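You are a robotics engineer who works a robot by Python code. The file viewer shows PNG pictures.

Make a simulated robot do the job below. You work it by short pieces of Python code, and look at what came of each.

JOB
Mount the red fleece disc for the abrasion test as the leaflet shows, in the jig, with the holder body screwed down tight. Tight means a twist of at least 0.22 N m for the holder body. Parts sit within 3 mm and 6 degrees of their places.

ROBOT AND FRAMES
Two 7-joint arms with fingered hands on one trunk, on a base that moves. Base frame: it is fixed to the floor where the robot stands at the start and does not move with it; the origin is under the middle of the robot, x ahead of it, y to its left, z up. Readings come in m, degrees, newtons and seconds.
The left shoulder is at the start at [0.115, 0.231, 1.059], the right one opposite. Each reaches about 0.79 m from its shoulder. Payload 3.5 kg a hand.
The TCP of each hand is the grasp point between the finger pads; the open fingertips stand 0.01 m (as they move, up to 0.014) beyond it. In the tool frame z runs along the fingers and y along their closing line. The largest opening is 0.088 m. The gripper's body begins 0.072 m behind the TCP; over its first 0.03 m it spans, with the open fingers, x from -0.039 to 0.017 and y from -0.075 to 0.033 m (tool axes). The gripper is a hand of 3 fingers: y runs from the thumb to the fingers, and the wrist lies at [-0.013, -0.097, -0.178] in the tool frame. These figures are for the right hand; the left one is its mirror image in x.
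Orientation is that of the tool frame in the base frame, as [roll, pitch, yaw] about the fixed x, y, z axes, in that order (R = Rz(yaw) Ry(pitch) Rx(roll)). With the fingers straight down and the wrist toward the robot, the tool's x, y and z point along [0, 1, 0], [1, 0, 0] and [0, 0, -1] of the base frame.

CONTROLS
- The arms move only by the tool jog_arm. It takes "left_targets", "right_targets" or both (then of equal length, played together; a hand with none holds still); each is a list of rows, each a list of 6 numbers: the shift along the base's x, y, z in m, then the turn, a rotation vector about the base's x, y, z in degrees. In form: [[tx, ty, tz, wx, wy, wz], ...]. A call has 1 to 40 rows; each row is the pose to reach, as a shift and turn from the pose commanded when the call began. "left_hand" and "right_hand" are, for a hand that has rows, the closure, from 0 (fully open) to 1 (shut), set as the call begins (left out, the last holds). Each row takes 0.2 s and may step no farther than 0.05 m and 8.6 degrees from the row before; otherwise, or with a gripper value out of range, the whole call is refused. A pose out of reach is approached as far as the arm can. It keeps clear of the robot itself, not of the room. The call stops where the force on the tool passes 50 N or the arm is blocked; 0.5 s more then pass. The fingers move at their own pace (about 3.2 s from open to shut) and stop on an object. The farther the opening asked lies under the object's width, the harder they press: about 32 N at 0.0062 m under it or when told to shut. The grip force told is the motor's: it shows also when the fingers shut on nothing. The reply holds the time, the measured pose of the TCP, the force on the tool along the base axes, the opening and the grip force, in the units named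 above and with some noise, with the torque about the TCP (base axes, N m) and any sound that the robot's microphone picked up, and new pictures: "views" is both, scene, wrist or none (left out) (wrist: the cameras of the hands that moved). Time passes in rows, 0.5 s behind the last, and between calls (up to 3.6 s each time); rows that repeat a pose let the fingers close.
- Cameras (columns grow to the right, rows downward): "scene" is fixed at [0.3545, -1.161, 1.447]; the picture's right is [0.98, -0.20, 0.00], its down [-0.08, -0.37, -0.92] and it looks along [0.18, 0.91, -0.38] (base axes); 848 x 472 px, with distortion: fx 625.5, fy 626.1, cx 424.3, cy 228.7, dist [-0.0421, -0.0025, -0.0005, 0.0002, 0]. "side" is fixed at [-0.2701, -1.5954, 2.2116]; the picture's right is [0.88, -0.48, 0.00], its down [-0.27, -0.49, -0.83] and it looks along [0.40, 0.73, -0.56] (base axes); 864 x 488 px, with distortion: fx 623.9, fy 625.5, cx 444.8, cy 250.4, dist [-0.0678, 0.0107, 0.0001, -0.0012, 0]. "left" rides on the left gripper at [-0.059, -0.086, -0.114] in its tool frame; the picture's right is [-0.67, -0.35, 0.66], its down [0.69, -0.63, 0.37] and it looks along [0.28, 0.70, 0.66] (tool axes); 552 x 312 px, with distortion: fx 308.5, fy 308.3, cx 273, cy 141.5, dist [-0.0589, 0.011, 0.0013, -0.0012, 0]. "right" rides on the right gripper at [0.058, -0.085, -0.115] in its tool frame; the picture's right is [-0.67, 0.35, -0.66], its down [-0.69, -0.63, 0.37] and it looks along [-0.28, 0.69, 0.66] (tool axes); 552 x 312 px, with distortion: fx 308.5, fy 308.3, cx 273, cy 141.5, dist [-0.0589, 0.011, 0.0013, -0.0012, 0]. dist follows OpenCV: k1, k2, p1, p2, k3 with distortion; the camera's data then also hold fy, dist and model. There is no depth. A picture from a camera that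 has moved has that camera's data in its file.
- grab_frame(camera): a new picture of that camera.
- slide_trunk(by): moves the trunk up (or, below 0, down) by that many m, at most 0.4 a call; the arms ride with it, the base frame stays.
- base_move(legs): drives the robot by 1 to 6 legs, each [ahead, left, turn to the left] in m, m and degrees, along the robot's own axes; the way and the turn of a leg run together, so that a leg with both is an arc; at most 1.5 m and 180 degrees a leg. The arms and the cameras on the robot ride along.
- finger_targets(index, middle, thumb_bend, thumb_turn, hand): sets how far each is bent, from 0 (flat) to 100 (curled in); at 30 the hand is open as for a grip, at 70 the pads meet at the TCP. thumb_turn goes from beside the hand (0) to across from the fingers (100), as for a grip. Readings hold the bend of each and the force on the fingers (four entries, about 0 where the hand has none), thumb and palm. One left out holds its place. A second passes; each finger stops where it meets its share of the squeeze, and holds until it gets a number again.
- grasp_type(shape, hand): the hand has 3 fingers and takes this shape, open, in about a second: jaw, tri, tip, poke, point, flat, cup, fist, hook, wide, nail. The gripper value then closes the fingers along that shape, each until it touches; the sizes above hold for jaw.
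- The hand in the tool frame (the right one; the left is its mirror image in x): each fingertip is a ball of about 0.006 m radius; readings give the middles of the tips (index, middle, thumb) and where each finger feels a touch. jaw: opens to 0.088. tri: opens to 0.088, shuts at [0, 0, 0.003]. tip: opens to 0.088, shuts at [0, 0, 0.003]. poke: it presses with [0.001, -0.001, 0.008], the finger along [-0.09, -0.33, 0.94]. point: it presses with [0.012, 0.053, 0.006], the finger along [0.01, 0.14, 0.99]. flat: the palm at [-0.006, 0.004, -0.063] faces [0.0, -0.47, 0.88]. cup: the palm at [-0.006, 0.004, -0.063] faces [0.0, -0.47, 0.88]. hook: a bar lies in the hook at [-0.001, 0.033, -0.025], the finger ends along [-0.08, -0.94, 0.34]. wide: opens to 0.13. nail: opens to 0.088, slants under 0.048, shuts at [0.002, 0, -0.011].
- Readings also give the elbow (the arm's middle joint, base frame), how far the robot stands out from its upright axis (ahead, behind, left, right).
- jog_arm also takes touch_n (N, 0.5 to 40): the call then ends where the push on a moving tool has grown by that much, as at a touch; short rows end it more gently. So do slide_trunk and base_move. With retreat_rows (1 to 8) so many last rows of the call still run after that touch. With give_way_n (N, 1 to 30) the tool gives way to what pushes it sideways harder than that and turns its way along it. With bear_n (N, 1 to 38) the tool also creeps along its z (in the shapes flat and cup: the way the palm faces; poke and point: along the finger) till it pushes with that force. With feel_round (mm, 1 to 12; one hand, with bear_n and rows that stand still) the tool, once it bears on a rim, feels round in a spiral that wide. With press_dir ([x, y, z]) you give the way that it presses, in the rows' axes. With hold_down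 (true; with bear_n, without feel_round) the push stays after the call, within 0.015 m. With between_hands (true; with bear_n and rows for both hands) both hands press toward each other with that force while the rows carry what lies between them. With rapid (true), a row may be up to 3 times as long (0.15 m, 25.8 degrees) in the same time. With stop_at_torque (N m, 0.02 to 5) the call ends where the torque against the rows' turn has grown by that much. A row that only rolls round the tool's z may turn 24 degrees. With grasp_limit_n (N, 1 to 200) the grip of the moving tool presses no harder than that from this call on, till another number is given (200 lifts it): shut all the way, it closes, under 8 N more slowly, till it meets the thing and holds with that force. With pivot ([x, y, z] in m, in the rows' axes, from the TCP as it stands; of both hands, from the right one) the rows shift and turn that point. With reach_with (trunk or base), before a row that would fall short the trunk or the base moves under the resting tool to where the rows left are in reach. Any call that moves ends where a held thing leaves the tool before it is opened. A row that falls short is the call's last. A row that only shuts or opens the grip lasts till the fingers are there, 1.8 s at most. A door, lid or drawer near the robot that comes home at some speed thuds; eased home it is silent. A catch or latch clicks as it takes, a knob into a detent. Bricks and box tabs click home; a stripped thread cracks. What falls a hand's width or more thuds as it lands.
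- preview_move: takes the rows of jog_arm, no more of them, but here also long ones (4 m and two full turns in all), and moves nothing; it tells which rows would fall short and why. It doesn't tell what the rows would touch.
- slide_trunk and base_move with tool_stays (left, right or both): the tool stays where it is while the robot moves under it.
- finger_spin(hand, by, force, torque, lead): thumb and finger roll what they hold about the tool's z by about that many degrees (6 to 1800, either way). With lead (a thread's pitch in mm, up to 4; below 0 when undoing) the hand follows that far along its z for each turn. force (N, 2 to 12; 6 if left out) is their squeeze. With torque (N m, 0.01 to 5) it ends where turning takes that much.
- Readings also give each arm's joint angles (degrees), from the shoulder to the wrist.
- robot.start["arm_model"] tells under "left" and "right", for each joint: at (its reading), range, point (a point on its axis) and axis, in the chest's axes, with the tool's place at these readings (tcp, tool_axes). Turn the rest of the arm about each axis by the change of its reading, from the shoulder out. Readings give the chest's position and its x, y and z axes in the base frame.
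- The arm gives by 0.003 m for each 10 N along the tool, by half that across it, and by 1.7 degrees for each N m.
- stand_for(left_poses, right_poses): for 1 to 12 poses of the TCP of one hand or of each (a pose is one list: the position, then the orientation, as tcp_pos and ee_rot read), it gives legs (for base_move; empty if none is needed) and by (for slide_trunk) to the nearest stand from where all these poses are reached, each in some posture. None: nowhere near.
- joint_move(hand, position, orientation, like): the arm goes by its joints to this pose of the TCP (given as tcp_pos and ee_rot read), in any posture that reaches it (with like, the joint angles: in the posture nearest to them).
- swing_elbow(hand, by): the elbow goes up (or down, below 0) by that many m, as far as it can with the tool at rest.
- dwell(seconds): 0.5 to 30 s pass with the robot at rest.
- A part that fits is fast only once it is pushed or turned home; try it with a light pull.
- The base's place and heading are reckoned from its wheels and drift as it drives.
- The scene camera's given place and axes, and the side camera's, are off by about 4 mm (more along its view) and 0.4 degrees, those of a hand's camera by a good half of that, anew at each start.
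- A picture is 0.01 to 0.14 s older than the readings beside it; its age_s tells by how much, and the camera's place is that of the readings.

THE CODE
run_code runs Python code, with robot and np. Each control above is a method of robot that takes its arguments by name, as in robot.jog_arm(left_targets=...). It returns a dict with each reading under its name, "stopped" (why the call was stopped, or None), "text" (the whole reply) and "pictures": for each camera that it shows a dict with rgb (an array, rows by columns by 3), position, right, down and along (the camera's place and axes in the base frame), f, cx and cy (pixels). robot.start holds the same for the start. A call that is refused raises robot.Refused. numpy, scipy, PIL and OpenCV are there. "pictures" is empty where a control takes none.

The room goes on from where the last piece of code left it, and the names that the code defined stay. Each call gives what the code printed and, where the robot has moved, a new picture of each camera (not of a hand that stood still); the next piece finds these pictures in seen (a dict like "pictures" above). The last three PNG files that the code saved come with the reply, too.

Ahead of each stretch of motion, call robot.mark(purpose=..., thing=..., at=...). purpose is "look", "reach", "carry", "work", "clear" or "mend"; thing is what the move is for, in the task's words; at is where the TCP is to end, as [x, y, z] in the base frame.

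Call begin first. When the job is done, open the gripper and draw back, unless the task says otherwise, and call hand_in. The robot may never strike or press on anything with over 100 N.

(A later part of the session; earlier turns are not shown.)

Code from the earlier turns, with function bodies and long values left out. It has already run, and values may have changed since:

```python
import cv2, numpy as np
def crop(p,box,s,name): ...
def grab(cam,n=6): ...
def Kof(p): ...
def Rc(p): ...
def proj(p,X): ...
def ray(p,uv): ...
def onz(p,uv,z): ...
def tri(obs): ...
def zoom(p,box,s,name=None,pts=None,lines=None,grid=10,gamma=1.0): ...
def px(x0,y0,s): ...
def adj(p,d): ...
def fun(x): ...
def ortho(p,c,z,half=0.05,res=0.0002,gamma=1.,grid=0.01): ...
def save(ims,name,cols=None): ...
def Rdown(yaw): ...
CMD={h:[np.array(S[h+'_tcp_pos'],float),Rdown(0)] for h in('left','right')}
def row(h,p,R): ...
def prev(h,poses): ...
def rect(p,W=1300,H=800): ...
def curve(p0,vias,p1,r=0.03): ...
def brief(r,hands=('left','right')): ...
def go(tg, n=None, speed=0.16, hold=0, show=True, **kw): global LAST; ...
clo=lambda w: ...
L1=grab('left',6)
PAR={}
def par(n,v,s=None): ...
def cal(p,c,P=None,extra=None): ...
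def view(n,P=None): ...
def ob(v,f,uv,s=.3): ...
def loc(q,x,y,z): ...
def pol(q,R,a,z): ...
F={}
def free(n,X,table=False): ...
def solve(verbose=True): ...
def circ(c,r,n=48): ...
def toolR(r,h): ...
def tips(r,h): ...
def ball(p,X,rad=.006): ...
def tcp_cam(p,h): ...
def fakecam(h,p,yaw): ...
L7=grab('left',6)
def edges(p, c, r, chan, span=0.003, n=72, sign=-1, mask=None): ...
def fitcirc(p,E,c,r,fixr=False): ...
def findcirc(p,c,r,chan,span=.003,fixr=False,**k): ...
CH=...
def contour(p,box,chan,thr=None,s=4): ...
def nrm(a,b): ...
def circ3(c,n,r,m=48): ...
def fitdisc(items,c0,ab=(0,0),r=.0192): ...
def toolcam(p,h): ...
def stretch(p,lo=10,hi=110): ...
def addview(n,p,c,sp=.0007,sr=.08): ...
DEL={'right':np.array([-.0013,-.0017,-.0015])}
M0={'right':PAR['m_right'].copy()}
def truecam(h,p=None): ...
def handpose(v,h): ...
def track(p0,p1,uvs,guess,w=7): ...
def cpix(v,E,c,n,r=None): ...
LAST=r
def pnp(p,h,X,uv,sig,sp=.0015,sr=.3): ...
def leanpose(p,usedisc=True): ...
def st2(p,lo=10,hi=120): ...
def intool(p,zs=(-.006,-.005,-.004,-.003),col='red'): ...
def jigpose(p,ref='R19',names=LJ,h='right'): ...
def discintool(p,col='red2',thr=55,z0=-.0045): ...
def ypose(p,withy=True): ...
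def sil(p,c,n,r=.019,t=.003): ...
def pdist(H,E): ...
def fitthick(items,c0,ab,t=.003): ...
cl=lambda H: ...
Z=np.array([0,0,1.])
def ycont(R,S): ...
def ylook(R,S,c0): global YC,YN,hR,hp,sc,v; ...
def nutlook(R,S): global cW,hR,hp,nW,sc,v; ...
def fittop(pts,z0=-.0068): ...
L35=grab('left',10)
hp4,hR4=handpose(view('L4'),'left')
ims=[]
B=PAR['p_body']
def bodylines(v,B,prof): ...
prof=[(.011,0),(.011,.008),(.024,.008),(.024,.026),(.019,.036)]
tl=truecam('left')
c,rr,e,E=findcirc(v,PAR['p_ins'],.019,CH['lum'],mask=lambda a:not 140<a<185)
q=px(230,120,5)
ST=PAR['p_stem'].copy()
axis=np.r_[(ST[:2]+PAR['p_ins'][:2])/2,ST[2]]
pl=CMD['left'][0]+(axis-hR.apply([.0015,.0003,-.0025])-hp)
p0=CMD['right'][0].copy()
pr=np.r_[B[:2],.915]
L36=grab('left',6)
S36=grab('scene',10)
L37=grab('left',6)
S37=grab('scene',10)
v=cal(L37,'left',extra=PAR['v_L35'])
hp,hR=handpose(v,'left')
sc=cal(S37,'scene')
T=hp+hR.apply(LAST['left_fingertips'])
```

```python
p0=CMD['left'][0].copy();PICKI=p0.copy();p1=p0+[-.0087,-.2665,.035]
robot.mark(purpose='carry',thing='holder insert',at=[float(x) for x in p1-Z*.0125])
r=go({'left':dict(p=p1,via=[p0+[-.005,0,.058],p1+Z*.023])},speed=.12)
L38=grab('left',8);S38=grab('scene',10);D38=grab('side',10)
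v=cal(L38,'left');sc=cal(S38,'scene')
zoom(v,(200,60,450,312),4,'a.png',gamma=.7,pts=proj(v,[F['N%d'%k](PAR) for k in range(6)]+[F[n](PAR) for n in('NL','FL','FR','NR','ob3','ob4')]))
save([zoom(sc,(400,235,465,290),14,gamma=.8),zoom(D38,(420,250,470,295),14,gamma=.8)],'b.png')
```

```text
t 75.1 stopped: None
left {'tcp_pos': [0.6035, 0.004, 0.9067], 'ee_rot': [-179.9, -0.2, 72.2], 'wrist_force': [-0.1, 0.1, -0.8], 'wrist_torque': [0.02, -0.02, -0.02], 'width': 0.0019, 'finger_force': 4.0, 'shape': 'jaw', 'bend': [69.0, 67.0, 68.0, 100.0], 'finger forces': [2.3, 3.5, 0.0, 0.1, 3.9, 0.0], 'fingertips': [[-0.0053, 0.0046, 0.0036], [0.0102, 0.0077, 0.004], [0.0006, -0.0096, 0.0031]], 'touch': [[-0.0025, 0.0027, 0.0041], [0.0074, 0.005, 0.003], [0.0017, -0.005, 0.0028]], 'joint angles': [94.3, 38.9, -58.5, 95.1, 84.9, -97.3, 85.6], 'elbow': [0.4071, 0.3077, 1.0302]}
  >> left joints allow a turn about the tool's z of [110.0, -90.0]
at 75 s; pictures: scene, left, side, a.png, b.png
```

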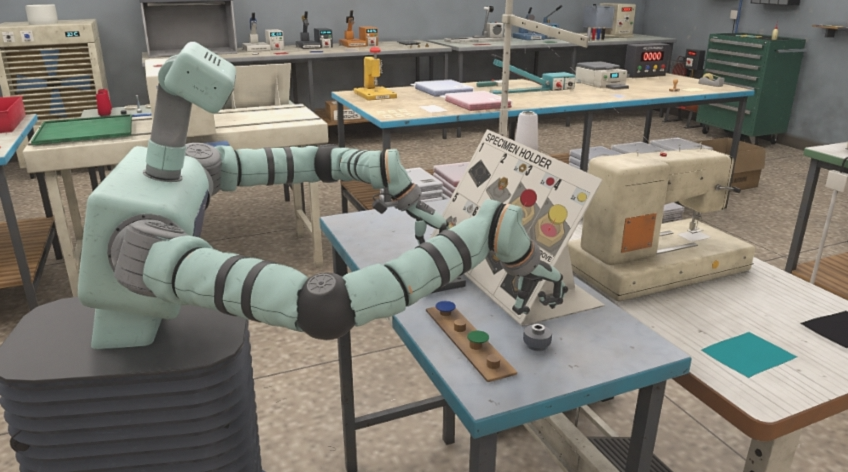

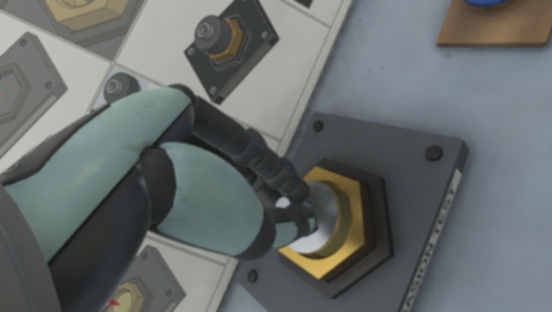

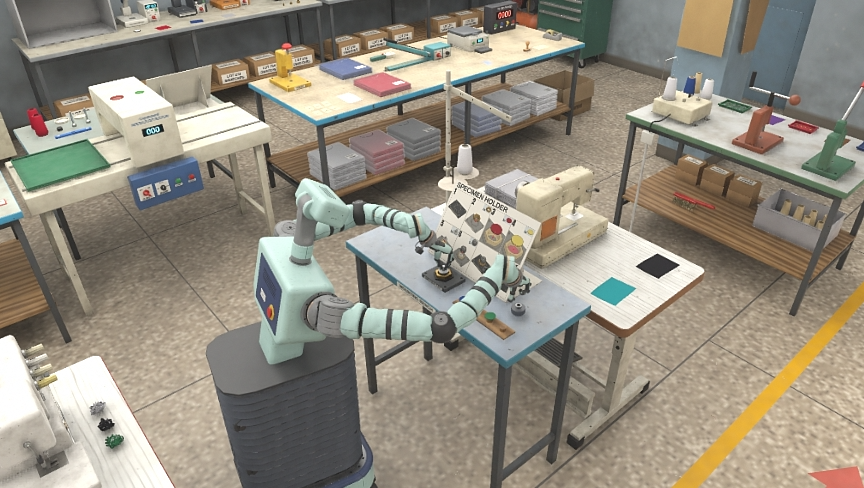

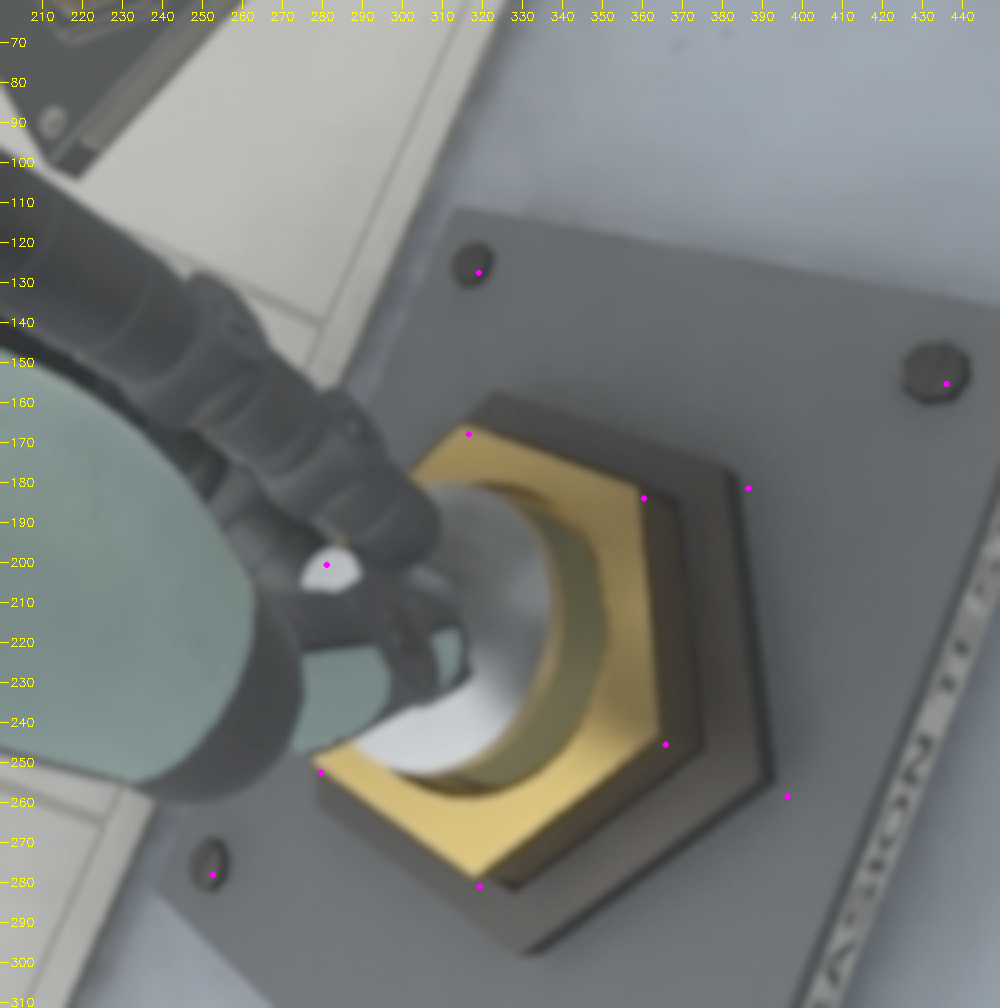

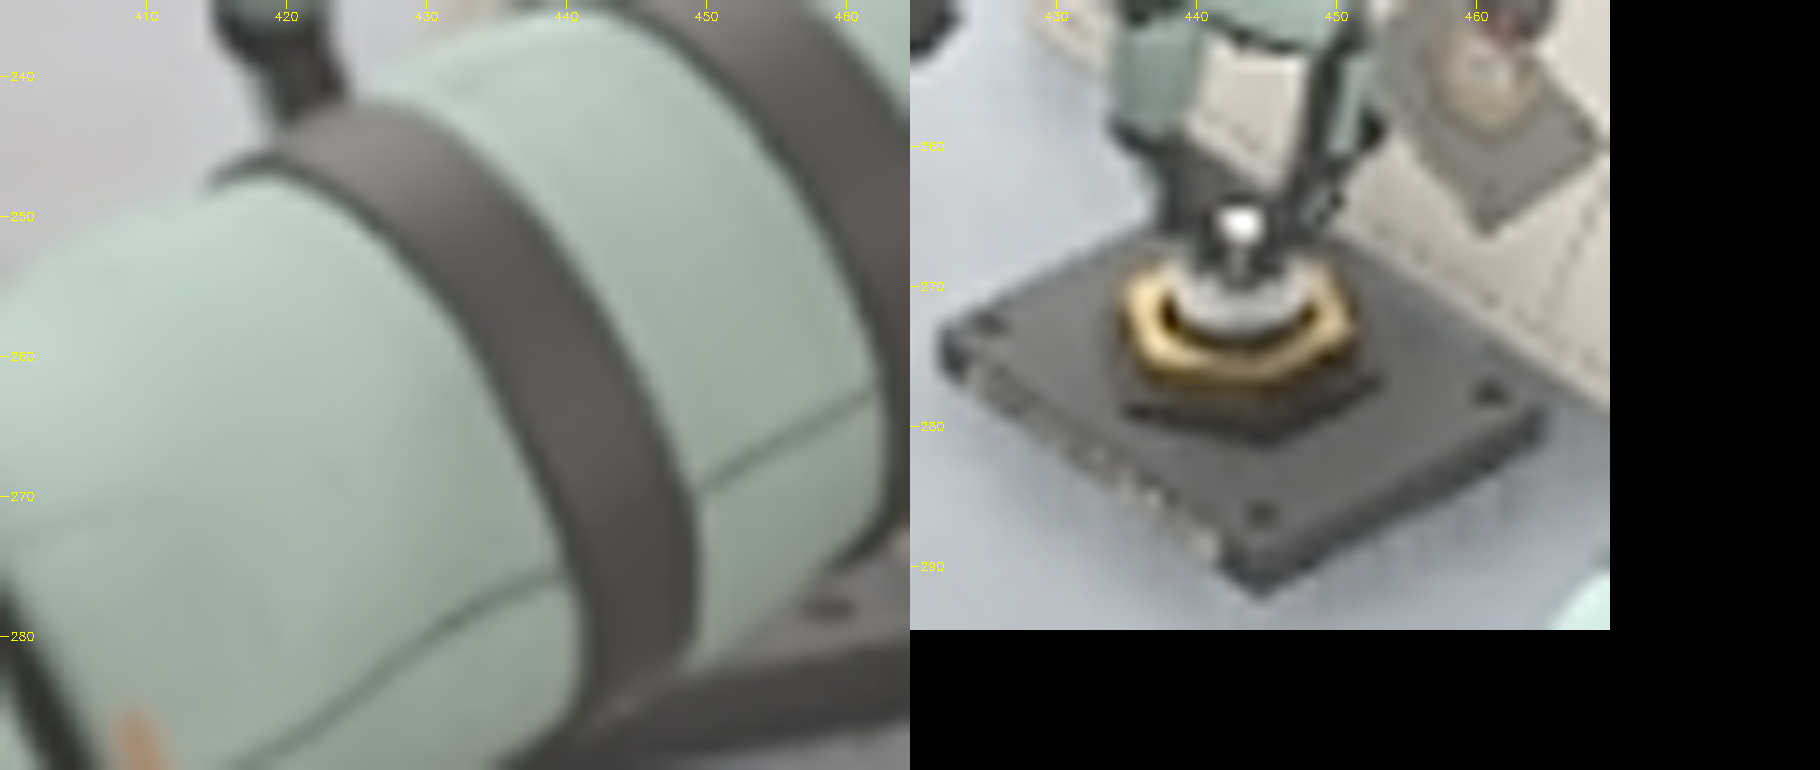

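```python
addview('L38',L38,'left',.0015,.3);q=px(200,60,4)
for n,uv in dict(FR=(472,265),NR=(936,372),FL=(209,864),N5=(464,424),N4=(639,487),N3=(659,733),N2=(474,878),N1=(312,761),ob3=(777,781),ob4=(738,473),ob2=(533,954),cFR=(455,204)).items(): ob('L38',n,q(*uv),.5)
solve(False);NC=np.r_[PAR['nutj'][:2],PAR['zt'][0]+PAR['jh'][0]+PAR['nuth'][0]];zb=PAR['zt'][0]+PAR['jh'][0]
v=view('L38');hp,hR=handpose(v,'left');print(NC,hp,hR.as_euler('xyz',degrees=True))
E=np.array([q(*a) for a in[(440,484),(470,483),(505,495),(535,528),(549,570),(551,610),(544,655),(524,705),(490,748),(450,770),(415,774),(380,764),(355,746)]])
for z in(.0155,.0165,.0175):
    c,rr,e=fitcirc(tl,E,np.array([.003,0,z]),.019);cW=hp+hR.apply(c);print(c*1000,rr,e,(cW-NC)*1000,onz(tl,[q(331,584)],z-.019)*1000)
sd_=cal(D38,'side');c,rr,e=fitcirc(tl,E,np.array([.003,0,.0165]),.019);cW=hp+hR.apply(c)
save([zoom(v,(260,160,380,290),6,gamma=.7,lines=[proj(v,circ(cW,.019)),proj(v,circ(NC,.0212))]),zoom(sd_,(428,258,460,288),26,gamma=.8,lines=[proj(sd_,circ(cW,.019)),proj(sd_,circ(cW+Z*.019,.005))],pts=proj(sd_,[F['N%d'%k](PAR) for k in range(6)]))],'a.png')
```

```text
cost 96.01840937206995 522
  big right ib1 [-1.39 -0.21]
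  big right ib5 [0.52 1.19]
  big L4 it4 [0.02 1.88]
  big S4 n4t4 [-0.9  -0.02]
  big L38 ob2 [1.62 0.26]
[0.60386397 0.0055425  0.88085967] [0.60297346 0.00313819 0.90641735] [-1.79900117e+02 -5.87917692e-02  7.22638775e+01]
[ 2.62803209 -0.58294301 15.5       ] 0.01866749438627165 0.0001716272819992093 [-0.66604545  0.2997679  10.0614252 ] [[ 2.59883693 -0.02599775 -3.5       ]]
[ 3.08624564  0.03384436 16.5       ] 0.01881162011448964 0.0001721519042580874 [0.05966456 0.54981772 9.06082219] [[ 3.13658704  0.70351876 -2.5       ]]
[ 3.54447342  0.65060758 17.5       ] 0.018955717749428398 0.00017267715248153737 [0.78535591 0.79988846 8.06021924] [[ 3.67433716  1.43303527 -1.5       ]]
at 75 s; pictures: a.png
```

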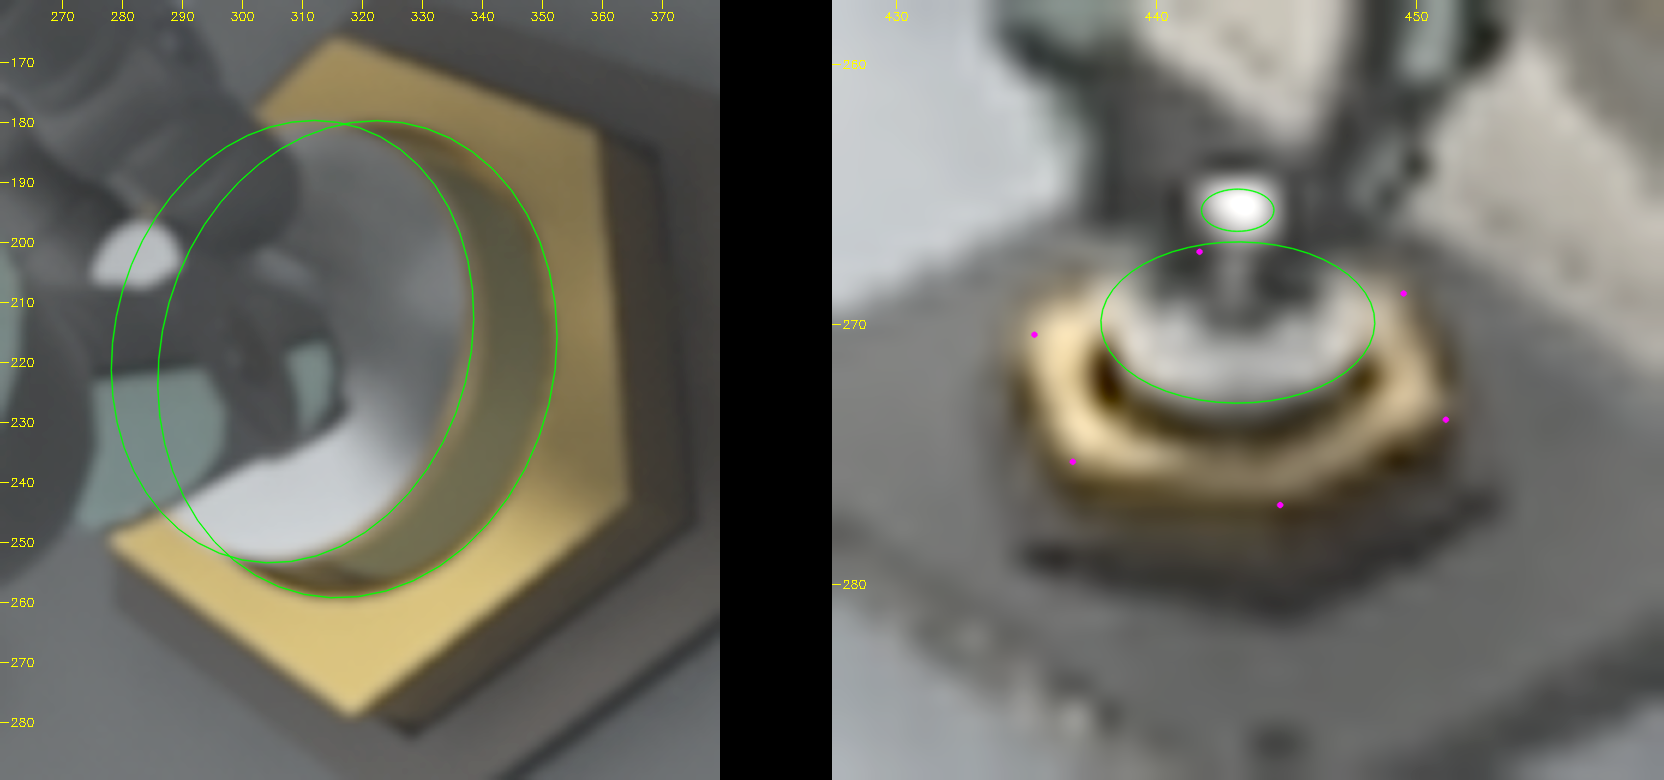

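```python
p0=CMD['left'][0].copy()
r=go({'left':dict(p=p0+[-.0001,-.0004,-.0138])},n=6,touch_n=2.5)
L39=grab('left',8)
LL=['FR','NR','FL','N4','N3','N2','ob3','ob4']
v=jigpose(L39,'L38',LL,'left');hp,hR=handpose(v,'left');cW=hp+hR.apply(c);print(hp,(cW-NC)*1000)
save([zoom(v,(250,150,380,290),6,gamma=.7,lines=[proj(v,circ(cW,.019))]),zoom(v,(250,150,380,290),6,gamma=.7)],'a.png')
```

```text
t 76.5 stopped: stopped in row 5 (left hand): the force on the tool changed by as much as was asked; the commanded pose now lies on the row's line, as far along as the tool got
left {'tcp_pos': [0.6029, 0.0041, 0.8998], 'ee_rot': [-179.9, -0.2, 72.2], 'wrist_force': [-0.7, -0.9, 1.0], 'wrist_torque': [0.03, 0.03, 0.03], 'width': 0.0012, 'finger_force': 4.5, 'shape': 'jaw', 'bend': [69.0, 68.0, 69.0, 100.0], 'finger forces': [3.6, 4.4, 0.1, 0.0, 5.7, 0.1], 'fingertips': [[-0.0053, 0.0046, 0.0036], [0.0095, 0.009, 0.003], [0.0006, -0.0096, 0.0031]], 'touch': [[-0.0009, 0.0033, 0.0037], [0.007, 0.005, 0.003], [0.0021, -0.0056, 0.0033]], 'joint angles': [93.5, 38.8, -58.7, 95.3, 83.9, -96.7, 85.5], 'elbow': [0.4071, 0.309, 1.0274]}
  >> left joints allow a turn about the tool's z of [110.0, -90.0]
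  >> stopped in row 5 (left hand) the force on the tool changed by as much as was asked; the commanded pose now lies on the row's line, as far along as the tool got
pnp [-0.8 -1.1 -0.9  0.6 -4.2  2.3] res [0.2 0.3 0.2 0.5 0.8 0.2 0.5 0.5]
pnp [-0.8 -1.3 -0.9  1.3 -4.   2.8] res [0.1 0.3 0.2 0.5 0.6 0.3 0.6 0.3]
[0.60221164 0.00316654 0.89899972] [-0.63905011  0.63139677  1.65657735]
at 77 s; pictures: scene, left, side, a.png
```

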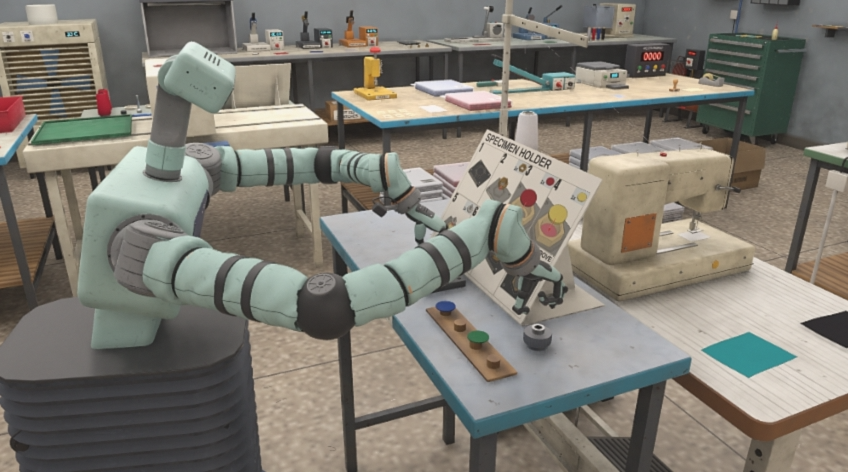

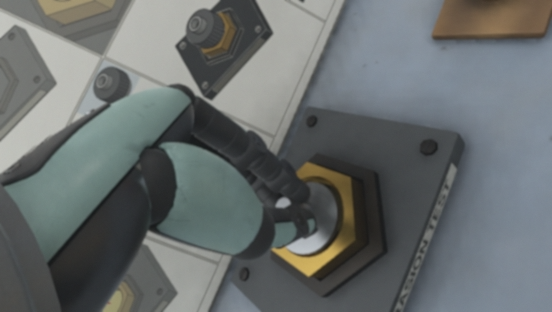

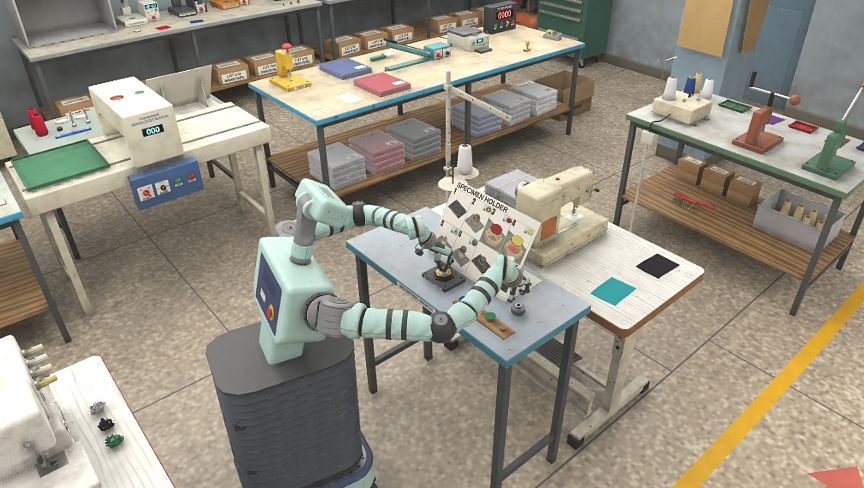

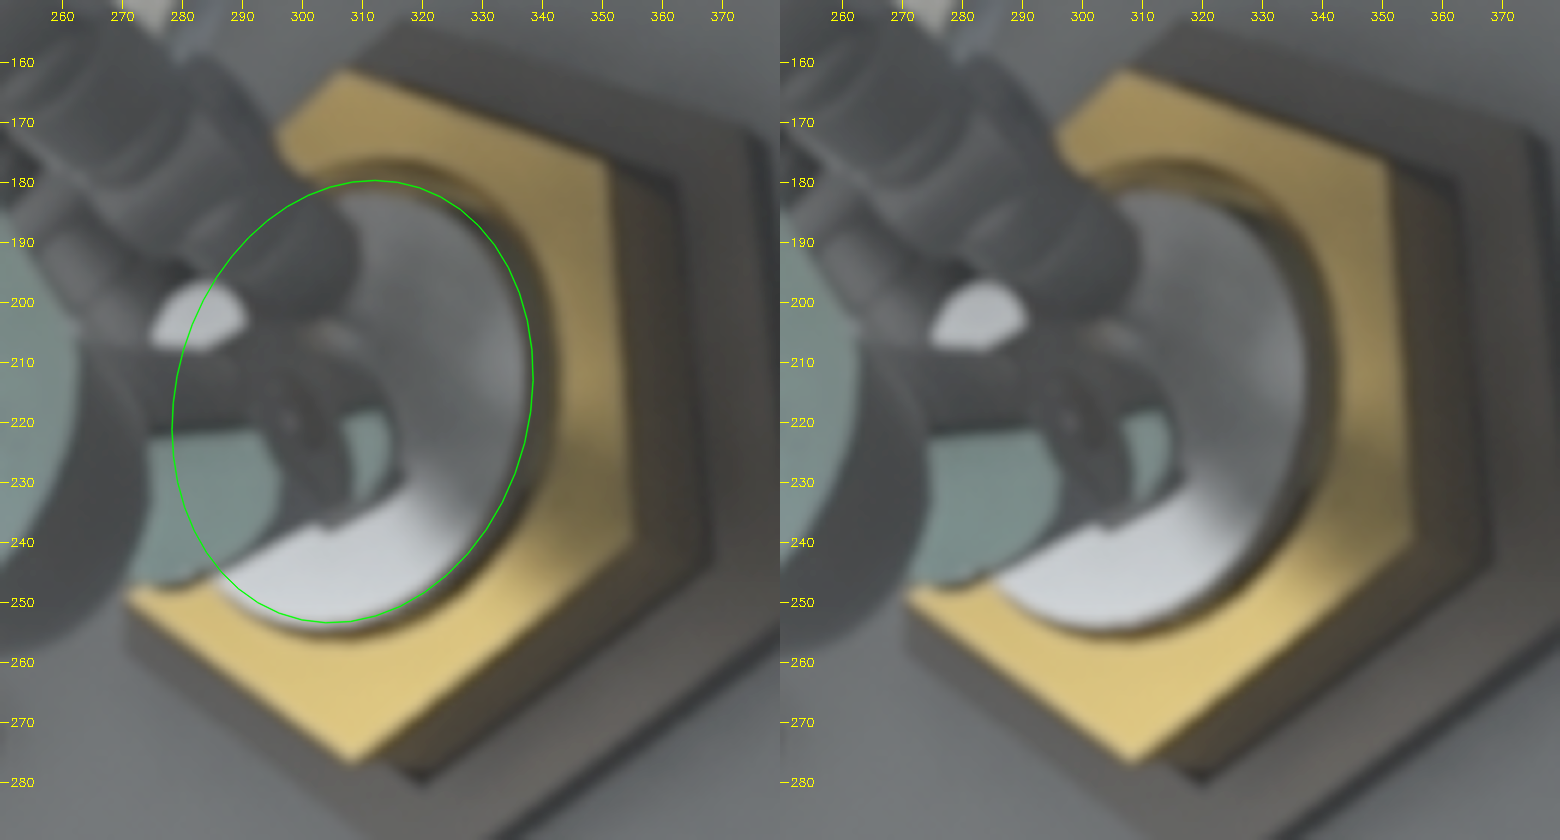

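```python
q=px(250,150,6);E=np.array([q(a-780,b) for a,b in[(1120,194),(1160,190),(1210,203),(1260,245),(1295,310),(1305,380),(1296,445),(1268,510),(1220,575),(1160,617),(1100,628),(1040,616),(998,584)]])
c,rr,e=fitcirc(tl,E,np.array([.003,0,.0165]),.019);cW=hp+hR.apply(c);d=cW-NC;print(c,rr,d*1000)
p0=CMD['left'][0].copy()
r=go({'left':dict(p=p0+[-d[0],-d[1],-.0063],via=[p0+[-d[0],-d[1],0]])},n=5,touch_n=3)
L40=grab('left',8)
v=jigpose(L40,'L38',LL,'left');hp,hR=handpose(v,'left');cW=hp+hR.apply(c);print(hp,(cW-NC)*1000)
save([zoom(v,(250,150,380,290),6,gamma=.7,lines=[proj(v,circ(cW,.019))]),zoom(v,(250,150,380,290),6,gamma=.7)],'a.png')
```

```text
[4.07898773e-03 5.22407121e-06 1.65000000e-02] 0.018927747729585144 [-0.36634354  1.58636288  1.66175707]
t 77.7 stopped: None
left {'tcp_pos': [0.6038, 0.0023, 0.8932], 'ee_rot': [-179.9, -0.2, 72.2], 'wrist_force': [-1.3, 0.3, -1.2], 'wrist_torque': [0.01, 0.04, 0.0], 'width': 0.0012, 'finger_force': 4.3, 'shape': 'jaw', 'bend': [70.0, 67.0, 69.0, 100.0], 'finger forces': [2.3, 4.3, 0.0, 0.1, 5.3, 0.0], 'fingertips': [[-0.0053, 0.0046, 0.0036], [0.0089, 0.0095, 0.0024], [0.0014, -0.0085, 0.003]], 'touch': [[-0.0023, 0.0031, 0.0038], [0.0075, 0.005, 0.0031], [0.002, -0.0053, 0.0031]], 'joint angles': [93.1, 38.3, -59.0, 94.9, 83.0, -96.2, 85.4], 'elbow': [0.41, 0.3067, 1.0226]}
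  >> left joints allow a turn about the tool's z of [110.0, -90.0]
pnp [-1.3 -0.5 -1.1 -2.3 -8.1  1.8] res [0.1 0.5 0.3 0.9 0.7 0.5 0.7 0.3]
pnp [-1.3 -0.6 -1.2 -1.9 -8.9  1.9] res [0.1 0.5 0.4 1.  0.6 0.5 0.5 0.2]
[0.60313385 0.00191125 0.89349384] [ 0.62443556  0.26466783 -3.85446843]
at 78 s; pictures: scene, left, side, a.png
```

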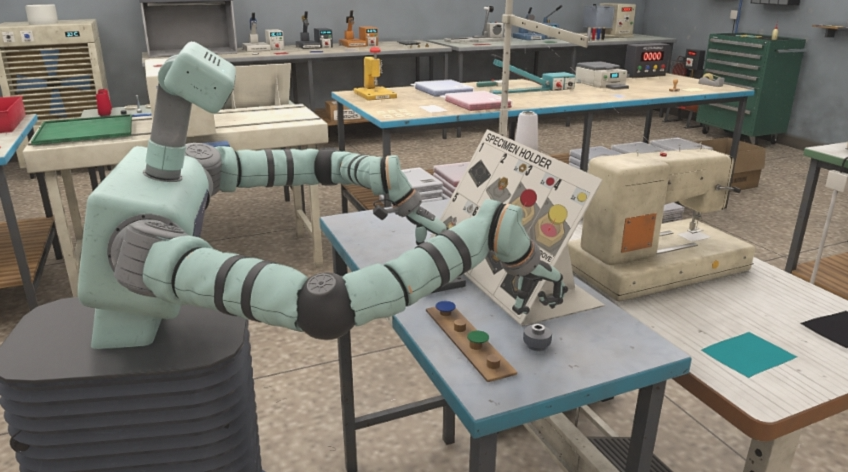

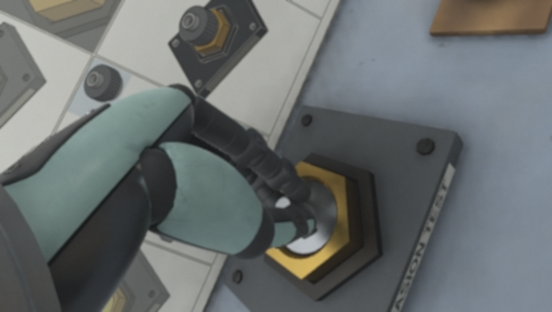

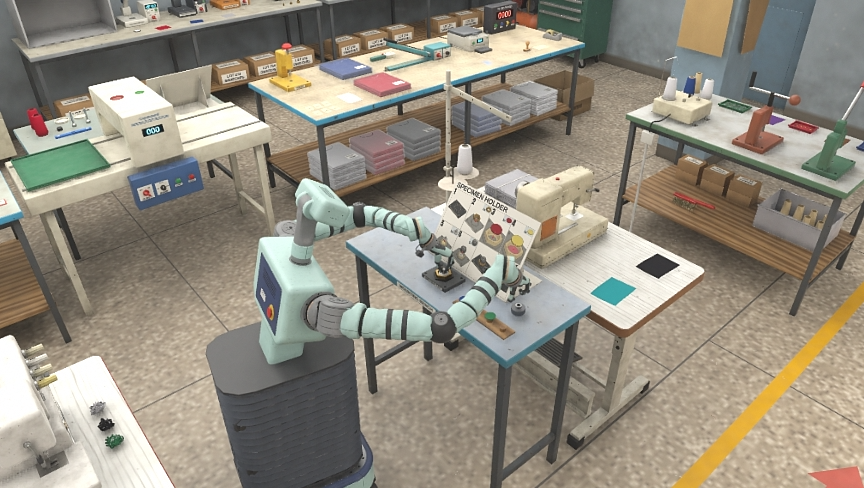

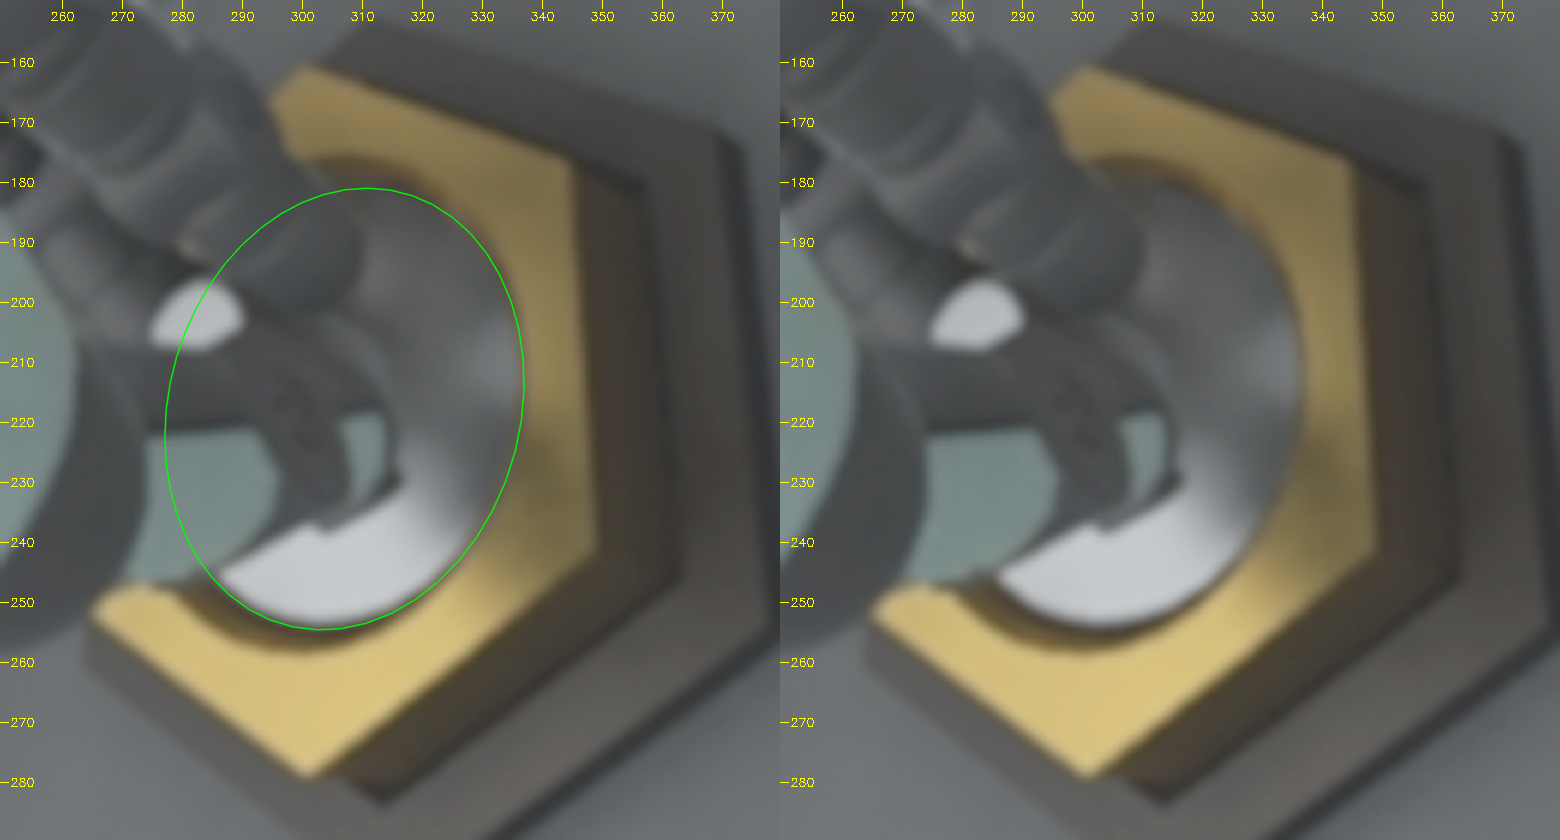

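```python
robot.mark(purpose='clear',thing='holder insert',at=[.45,.25,1.03])
r=go({'left':dict(grip=clo(.024))},n=1)
L41=grab('left',8);v=jigpose(L41,'L38',LL,'left')
save([zoom(v,(250,150,380,290),6,gamma=.7,lines=[proj(v,circ(np.r_[NC[:2],zb+.0105],.0188)),proj(v,circ(np.r_[NC[:2],zb+.0295],.005))]),zoom(v,(250,150,380,290),6,gamma=.7)],'a.png')
for p in([.45,.25,1.03],[.42,.24,1.0],[.47,.25,1.08]):
    for y in(-18,-30): print(p,y,proj(fakecam('left',p,y),[NC,NC+Z*.03]).round().tolist())
prev('right',[([.604,.005,.93],y) for y in(12,60,110)]+[([.604,.005,.895],y) for y in(110,90,60,30,0,-20,-40,-50,-60,-70)]);
```

```text
t 79.1 stopped: None
left {'tcp_pos': [0.6039, 0.0011, 0.8927], 'ee_rot': [-179.9, -0.2, 72.2], 'wrist_force': [0.0, -0.1, 0.3], 'mean force': [-0.31, 0.33, -0.03], 'wrist_torque': [0.0, -0.02, 0.01], 'width': 0.0232, 'finger_force': 0.1, 'shape': 'jaw', 'bend': [59.0, 59.0, 59.0, 100.0], 'finger forces': [0.0, 0.0, 0.0, 0.0, 0.1, 0.0], 'fingertips': [[-0.0067, 0.0183, 0.0043], [0.0091, 0.0176, 0.0047], [-0.0003, -0.0178, 0.0029]], 'joint angles': [93.0, 38.4, -59.0, 95.1, 82.9, -96.1, 85.4], 'elbow': [0.4072, 0.3065, 1.0197]}
  >> left joints allow a turn about the tool's z of [110.0, -90.0]
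pnp [-1.5  2.  -0.3 -7.6 -4.7  0.3] res [ 0.   0.4  1.9  1.  12.2  0.4  0.3  0.3]
pnp [-1.1  2.2  0.2 -8.2 -1.8 -0.6] res [0.1 0.4 1.7 1.1 1.5 0.5 0.1 0.1]
[0.45, 0.25, 1.03] -18 [[400.0, -15.0], [389.0, -34.0]]
[0.45, 0.25, 1.03] -30 [[354.0, 9.0], [342.0, -7.0]]
[0.42, 0.24, 1.0] -18 [[364.0, -26.0], [352.0, -45.0]]
[0.42, 0.24, 1.0] -30 [[320.0, 3.0], [306.0, -13.0]]
[0.47, 0.25, 1.08] -18 [[429.0, 14.0], [421.0, -3.0]]
[0.47, 0.25, 1.08] -30 [[384.0, 31.0], [374.0, 17.0]]
right hand would fall short: row 1, 2, 8, 9, 10, 11, 12, 13 (row 1: the arm would meet the other arm; short by 0.061 m and 0.0 degrees; no clear posture reaches the last pose from here; it does with the base 0.071 m ahead and 0.071 to the left and the trunk moved by 0.15; it does with the tool turned by [28.0, 10.0, 0.0] degrees about the base axes; with reach_with the robot looks for a place from which the rows are in reach)
right fingertips at the last pose, as now bent (base frame): [[0.615, -0.018, 0.904], [0.597, 0.007, 0.934], [0.597, 0.032, 0.905]]
at 79 s; pictures: scene, left, side, a.png
```

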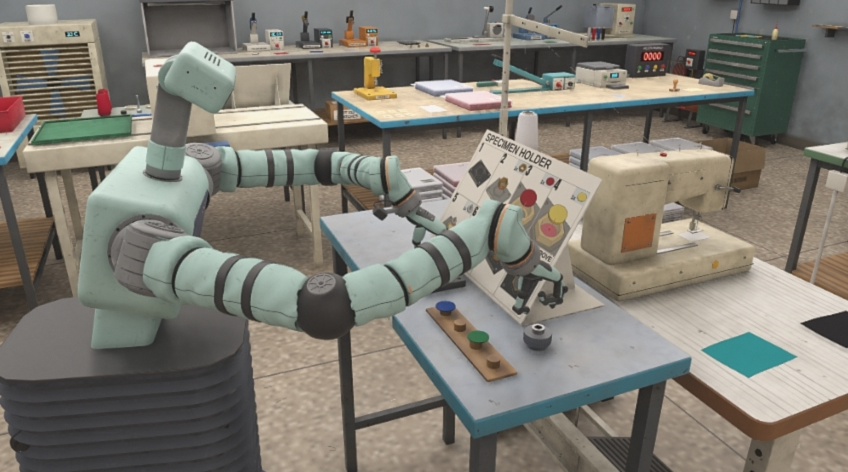

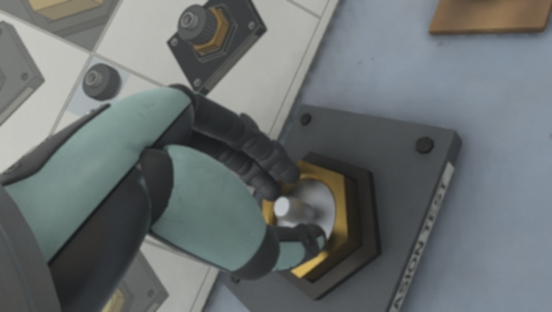

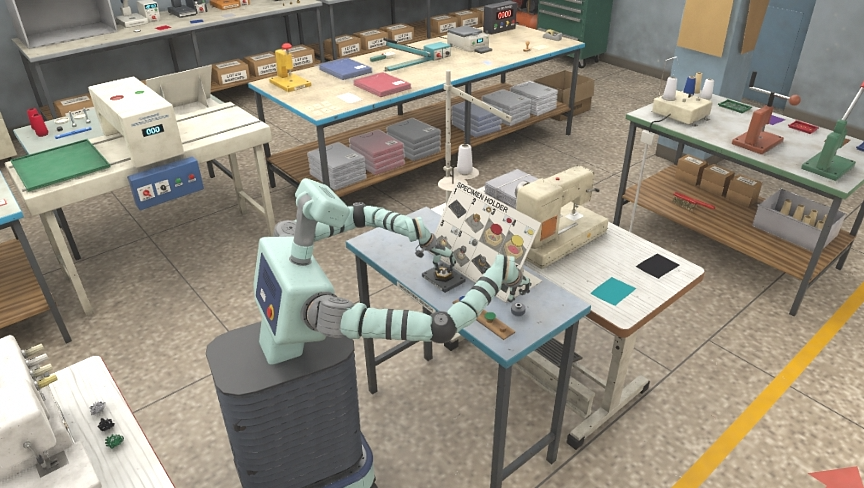

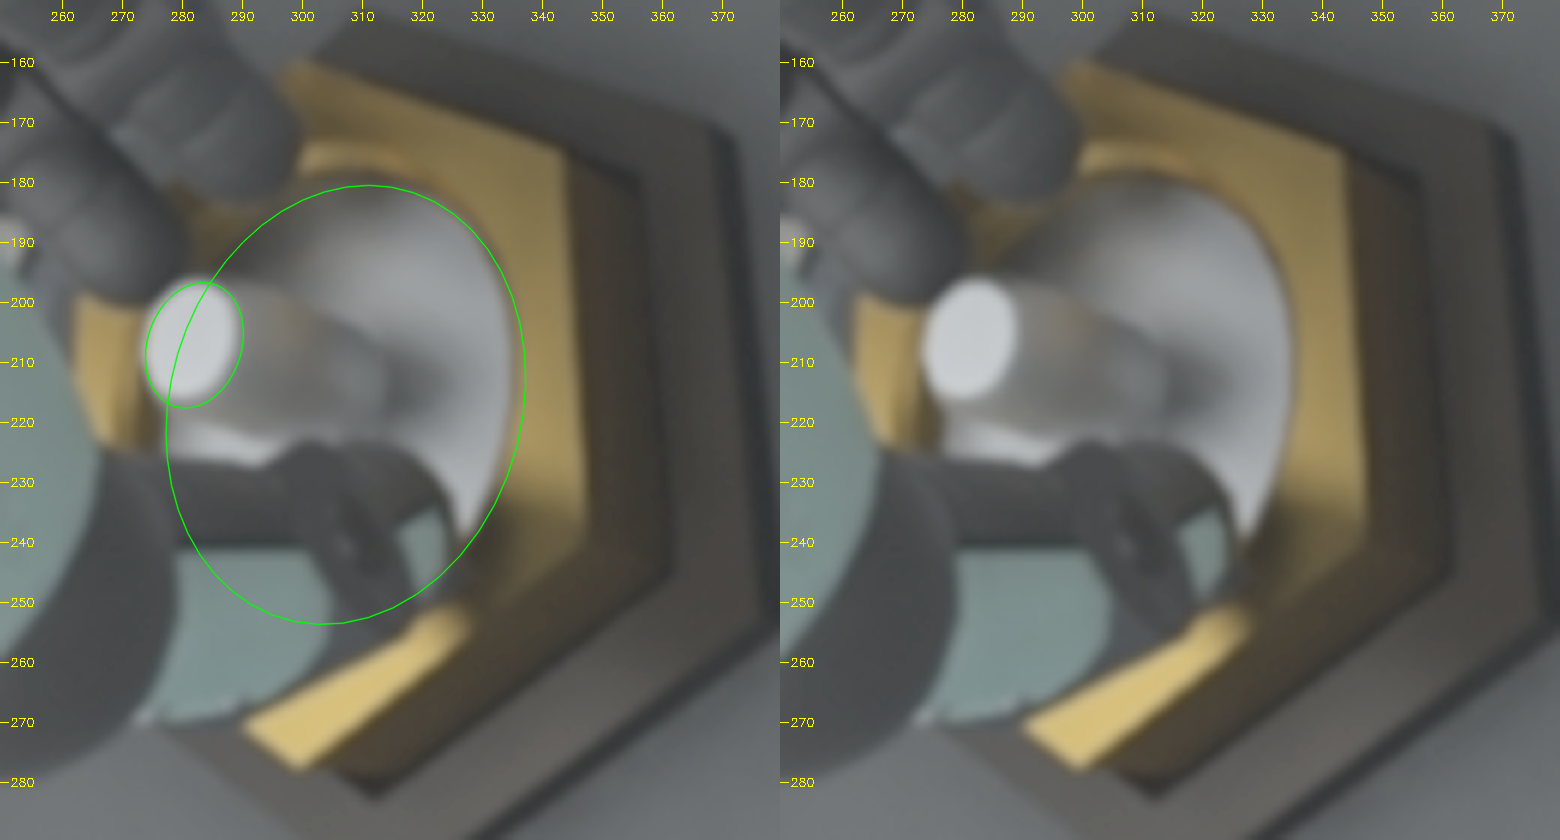

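```python
print(proj(fakecam('left',[.47,.23,1.06],-42),[NC,NC+Z*.03]))
robot.mark(purpose='reach',thing='holder body',at=[.7315,-.284,.872])
r=robot.grasp_type(shape='jaw',hand='right');LAST=r
R42=grab('right',8);addview('R42',R42,'right',.0015,.3);v=view('R42')
c,rr,e,E=findcirc(v,B,.0066,CH['lum'],span=.004,sign=1);print(c,rr,e,B);ob('R42','body',proj(v,c)[0],.3)
solve(False);B=PAR['p_body'].copy();v=view('R42');hp,hR=handpose(v,'right');print(hp,CMD['right'][0],r['right_tcp_pos'],B,hR.inv().apply(B-hp))
pr=CMD['right'][0]+(B-hR.apply([-.001,-.0007,-.0145])-hp);print(pr)
assert np.abs(pr[:2]-B[:2]).max()<.005
p0=CMD['left'][0].copy()
r=go({'left':dict(p=[.47,.23,1.06],yaw=-42,via=[p0+Z*.06]),'right':dict(p=pr,grip=clo(.058))},speed=.17)
R43=grab('right',8);S43=grab('scene',10);L43=grab('left',8)
v=cal(R43,'right',extra=PAR['v_R42']);hp,hR=handpose(v,'right');sc=cal(S43,'scene');T=hp+hR.apply(LAST['right_fingertips'])
prof=[(.011,0),(.024,.009),(.024,.027),(.019,.036)]
save([zoom(v,(170,110,330,290),5,gamma=.7,lines=bodylines(v,B,prof)),zoom(sc,(505,305,570,365),15,gamma=.7,lines=[ball(sc,t) for t in T])],'a.png')
zoom(L43,(250,0,450,130),6,'b.png',gamma=.8)
```

```text
[[335.85654894  57.12449627]
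 [323.95934413  44.67956955]]
[ 0.73115449 -0.28491597  0.8870005 ] 0.006771934814428481 3.2537920310170537e-05 [ 0.73130396 -0.28527776  0.8870005 ]
cost 96.03915906379564 530
  big right ib1 [-1.39 -0.21]
  big right ib5 [0.52 1.19]
  big L4 it4 [0.02 1.88]
  big S4 n4t4 [-0.9  -0.02]
  big L38 ob2 [1.62 0.26]
[ 0.73127055 -0.28533878  0.91448228] [ 0.73130396 -0.28527776  0.915     ] [0.7321, -0.2838, 0.9143] [ 0.73136148 -0.28524362  0.88699704] [-3.20763106e-05  4.92025669e-05  2.74854890e-02]
[ 0.73189675 -0.28399997  0.8730203 ]
t 88.1 stopped: None
left {'tcp_pos': [0.4701, 0.2282, 1.0598], 'ee_rot': [-179.9, -0.2, 48.4], 'wrist_force': [0.3, 1.0, 0.0], 'wrist_torque': [0.03, 0.0, 0.02], 'width': 0.0233, 'finger_force': 0.1, 'shape': 'jaw', 'bend': [59.0, 59.0, 59.0, 100.0], 'finger forces': [0.0, 0.0, 0.0, 0.0, 0.0, 0.1], 'fingertips': [[-0.0067, 0.0183, 0.0043], [0.0091, 0.0176, 0.0047], [-0.0003, -0.0178, 0.0029]], 'joint angles': [81.8, 89.2, -26.9, 117.8, 134.7, -95.5, 43.4], 'elbow': [0.243, 0.5007, 1.1055]}
right {'tcp_pos': [0.7323, -0.2819, 0.8717], 'ee_rot': [179.9, -0.1, 101.8], 'wrist_force': [0.7, -0.9, -0.8], 'wrist_torque': [0.02, -0.02, 0.01], 'width': 0.0579, 'finger_force': 0.0, 'shape': 'jaw', 'bend': [44.0, 43.0, 44.0, 99.0], 'finger forces': [0.1, 0.0, 0.0, 0.0, 0.0, 0.0], 'fingertips': [[0.0051, 0.0331, 0.0028], [-0.0089, 0.0354, 0.0022], [0.0, -0.0355, 0.004]], 'joint angles': [81.8, 55.1, -46.2, 64.5, 89.0, -75.0, 33.7], 'elbow': [0.3683, -0.4002, 1.0058]}
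  >> left joints allow a turn about the tool's z of [40.0, -120.0]
  >> right joints allow a turn about the tool's z of [90.0, -40.0]
at 88 s; pictures: scene, right, left, side, a.png, b.png
```

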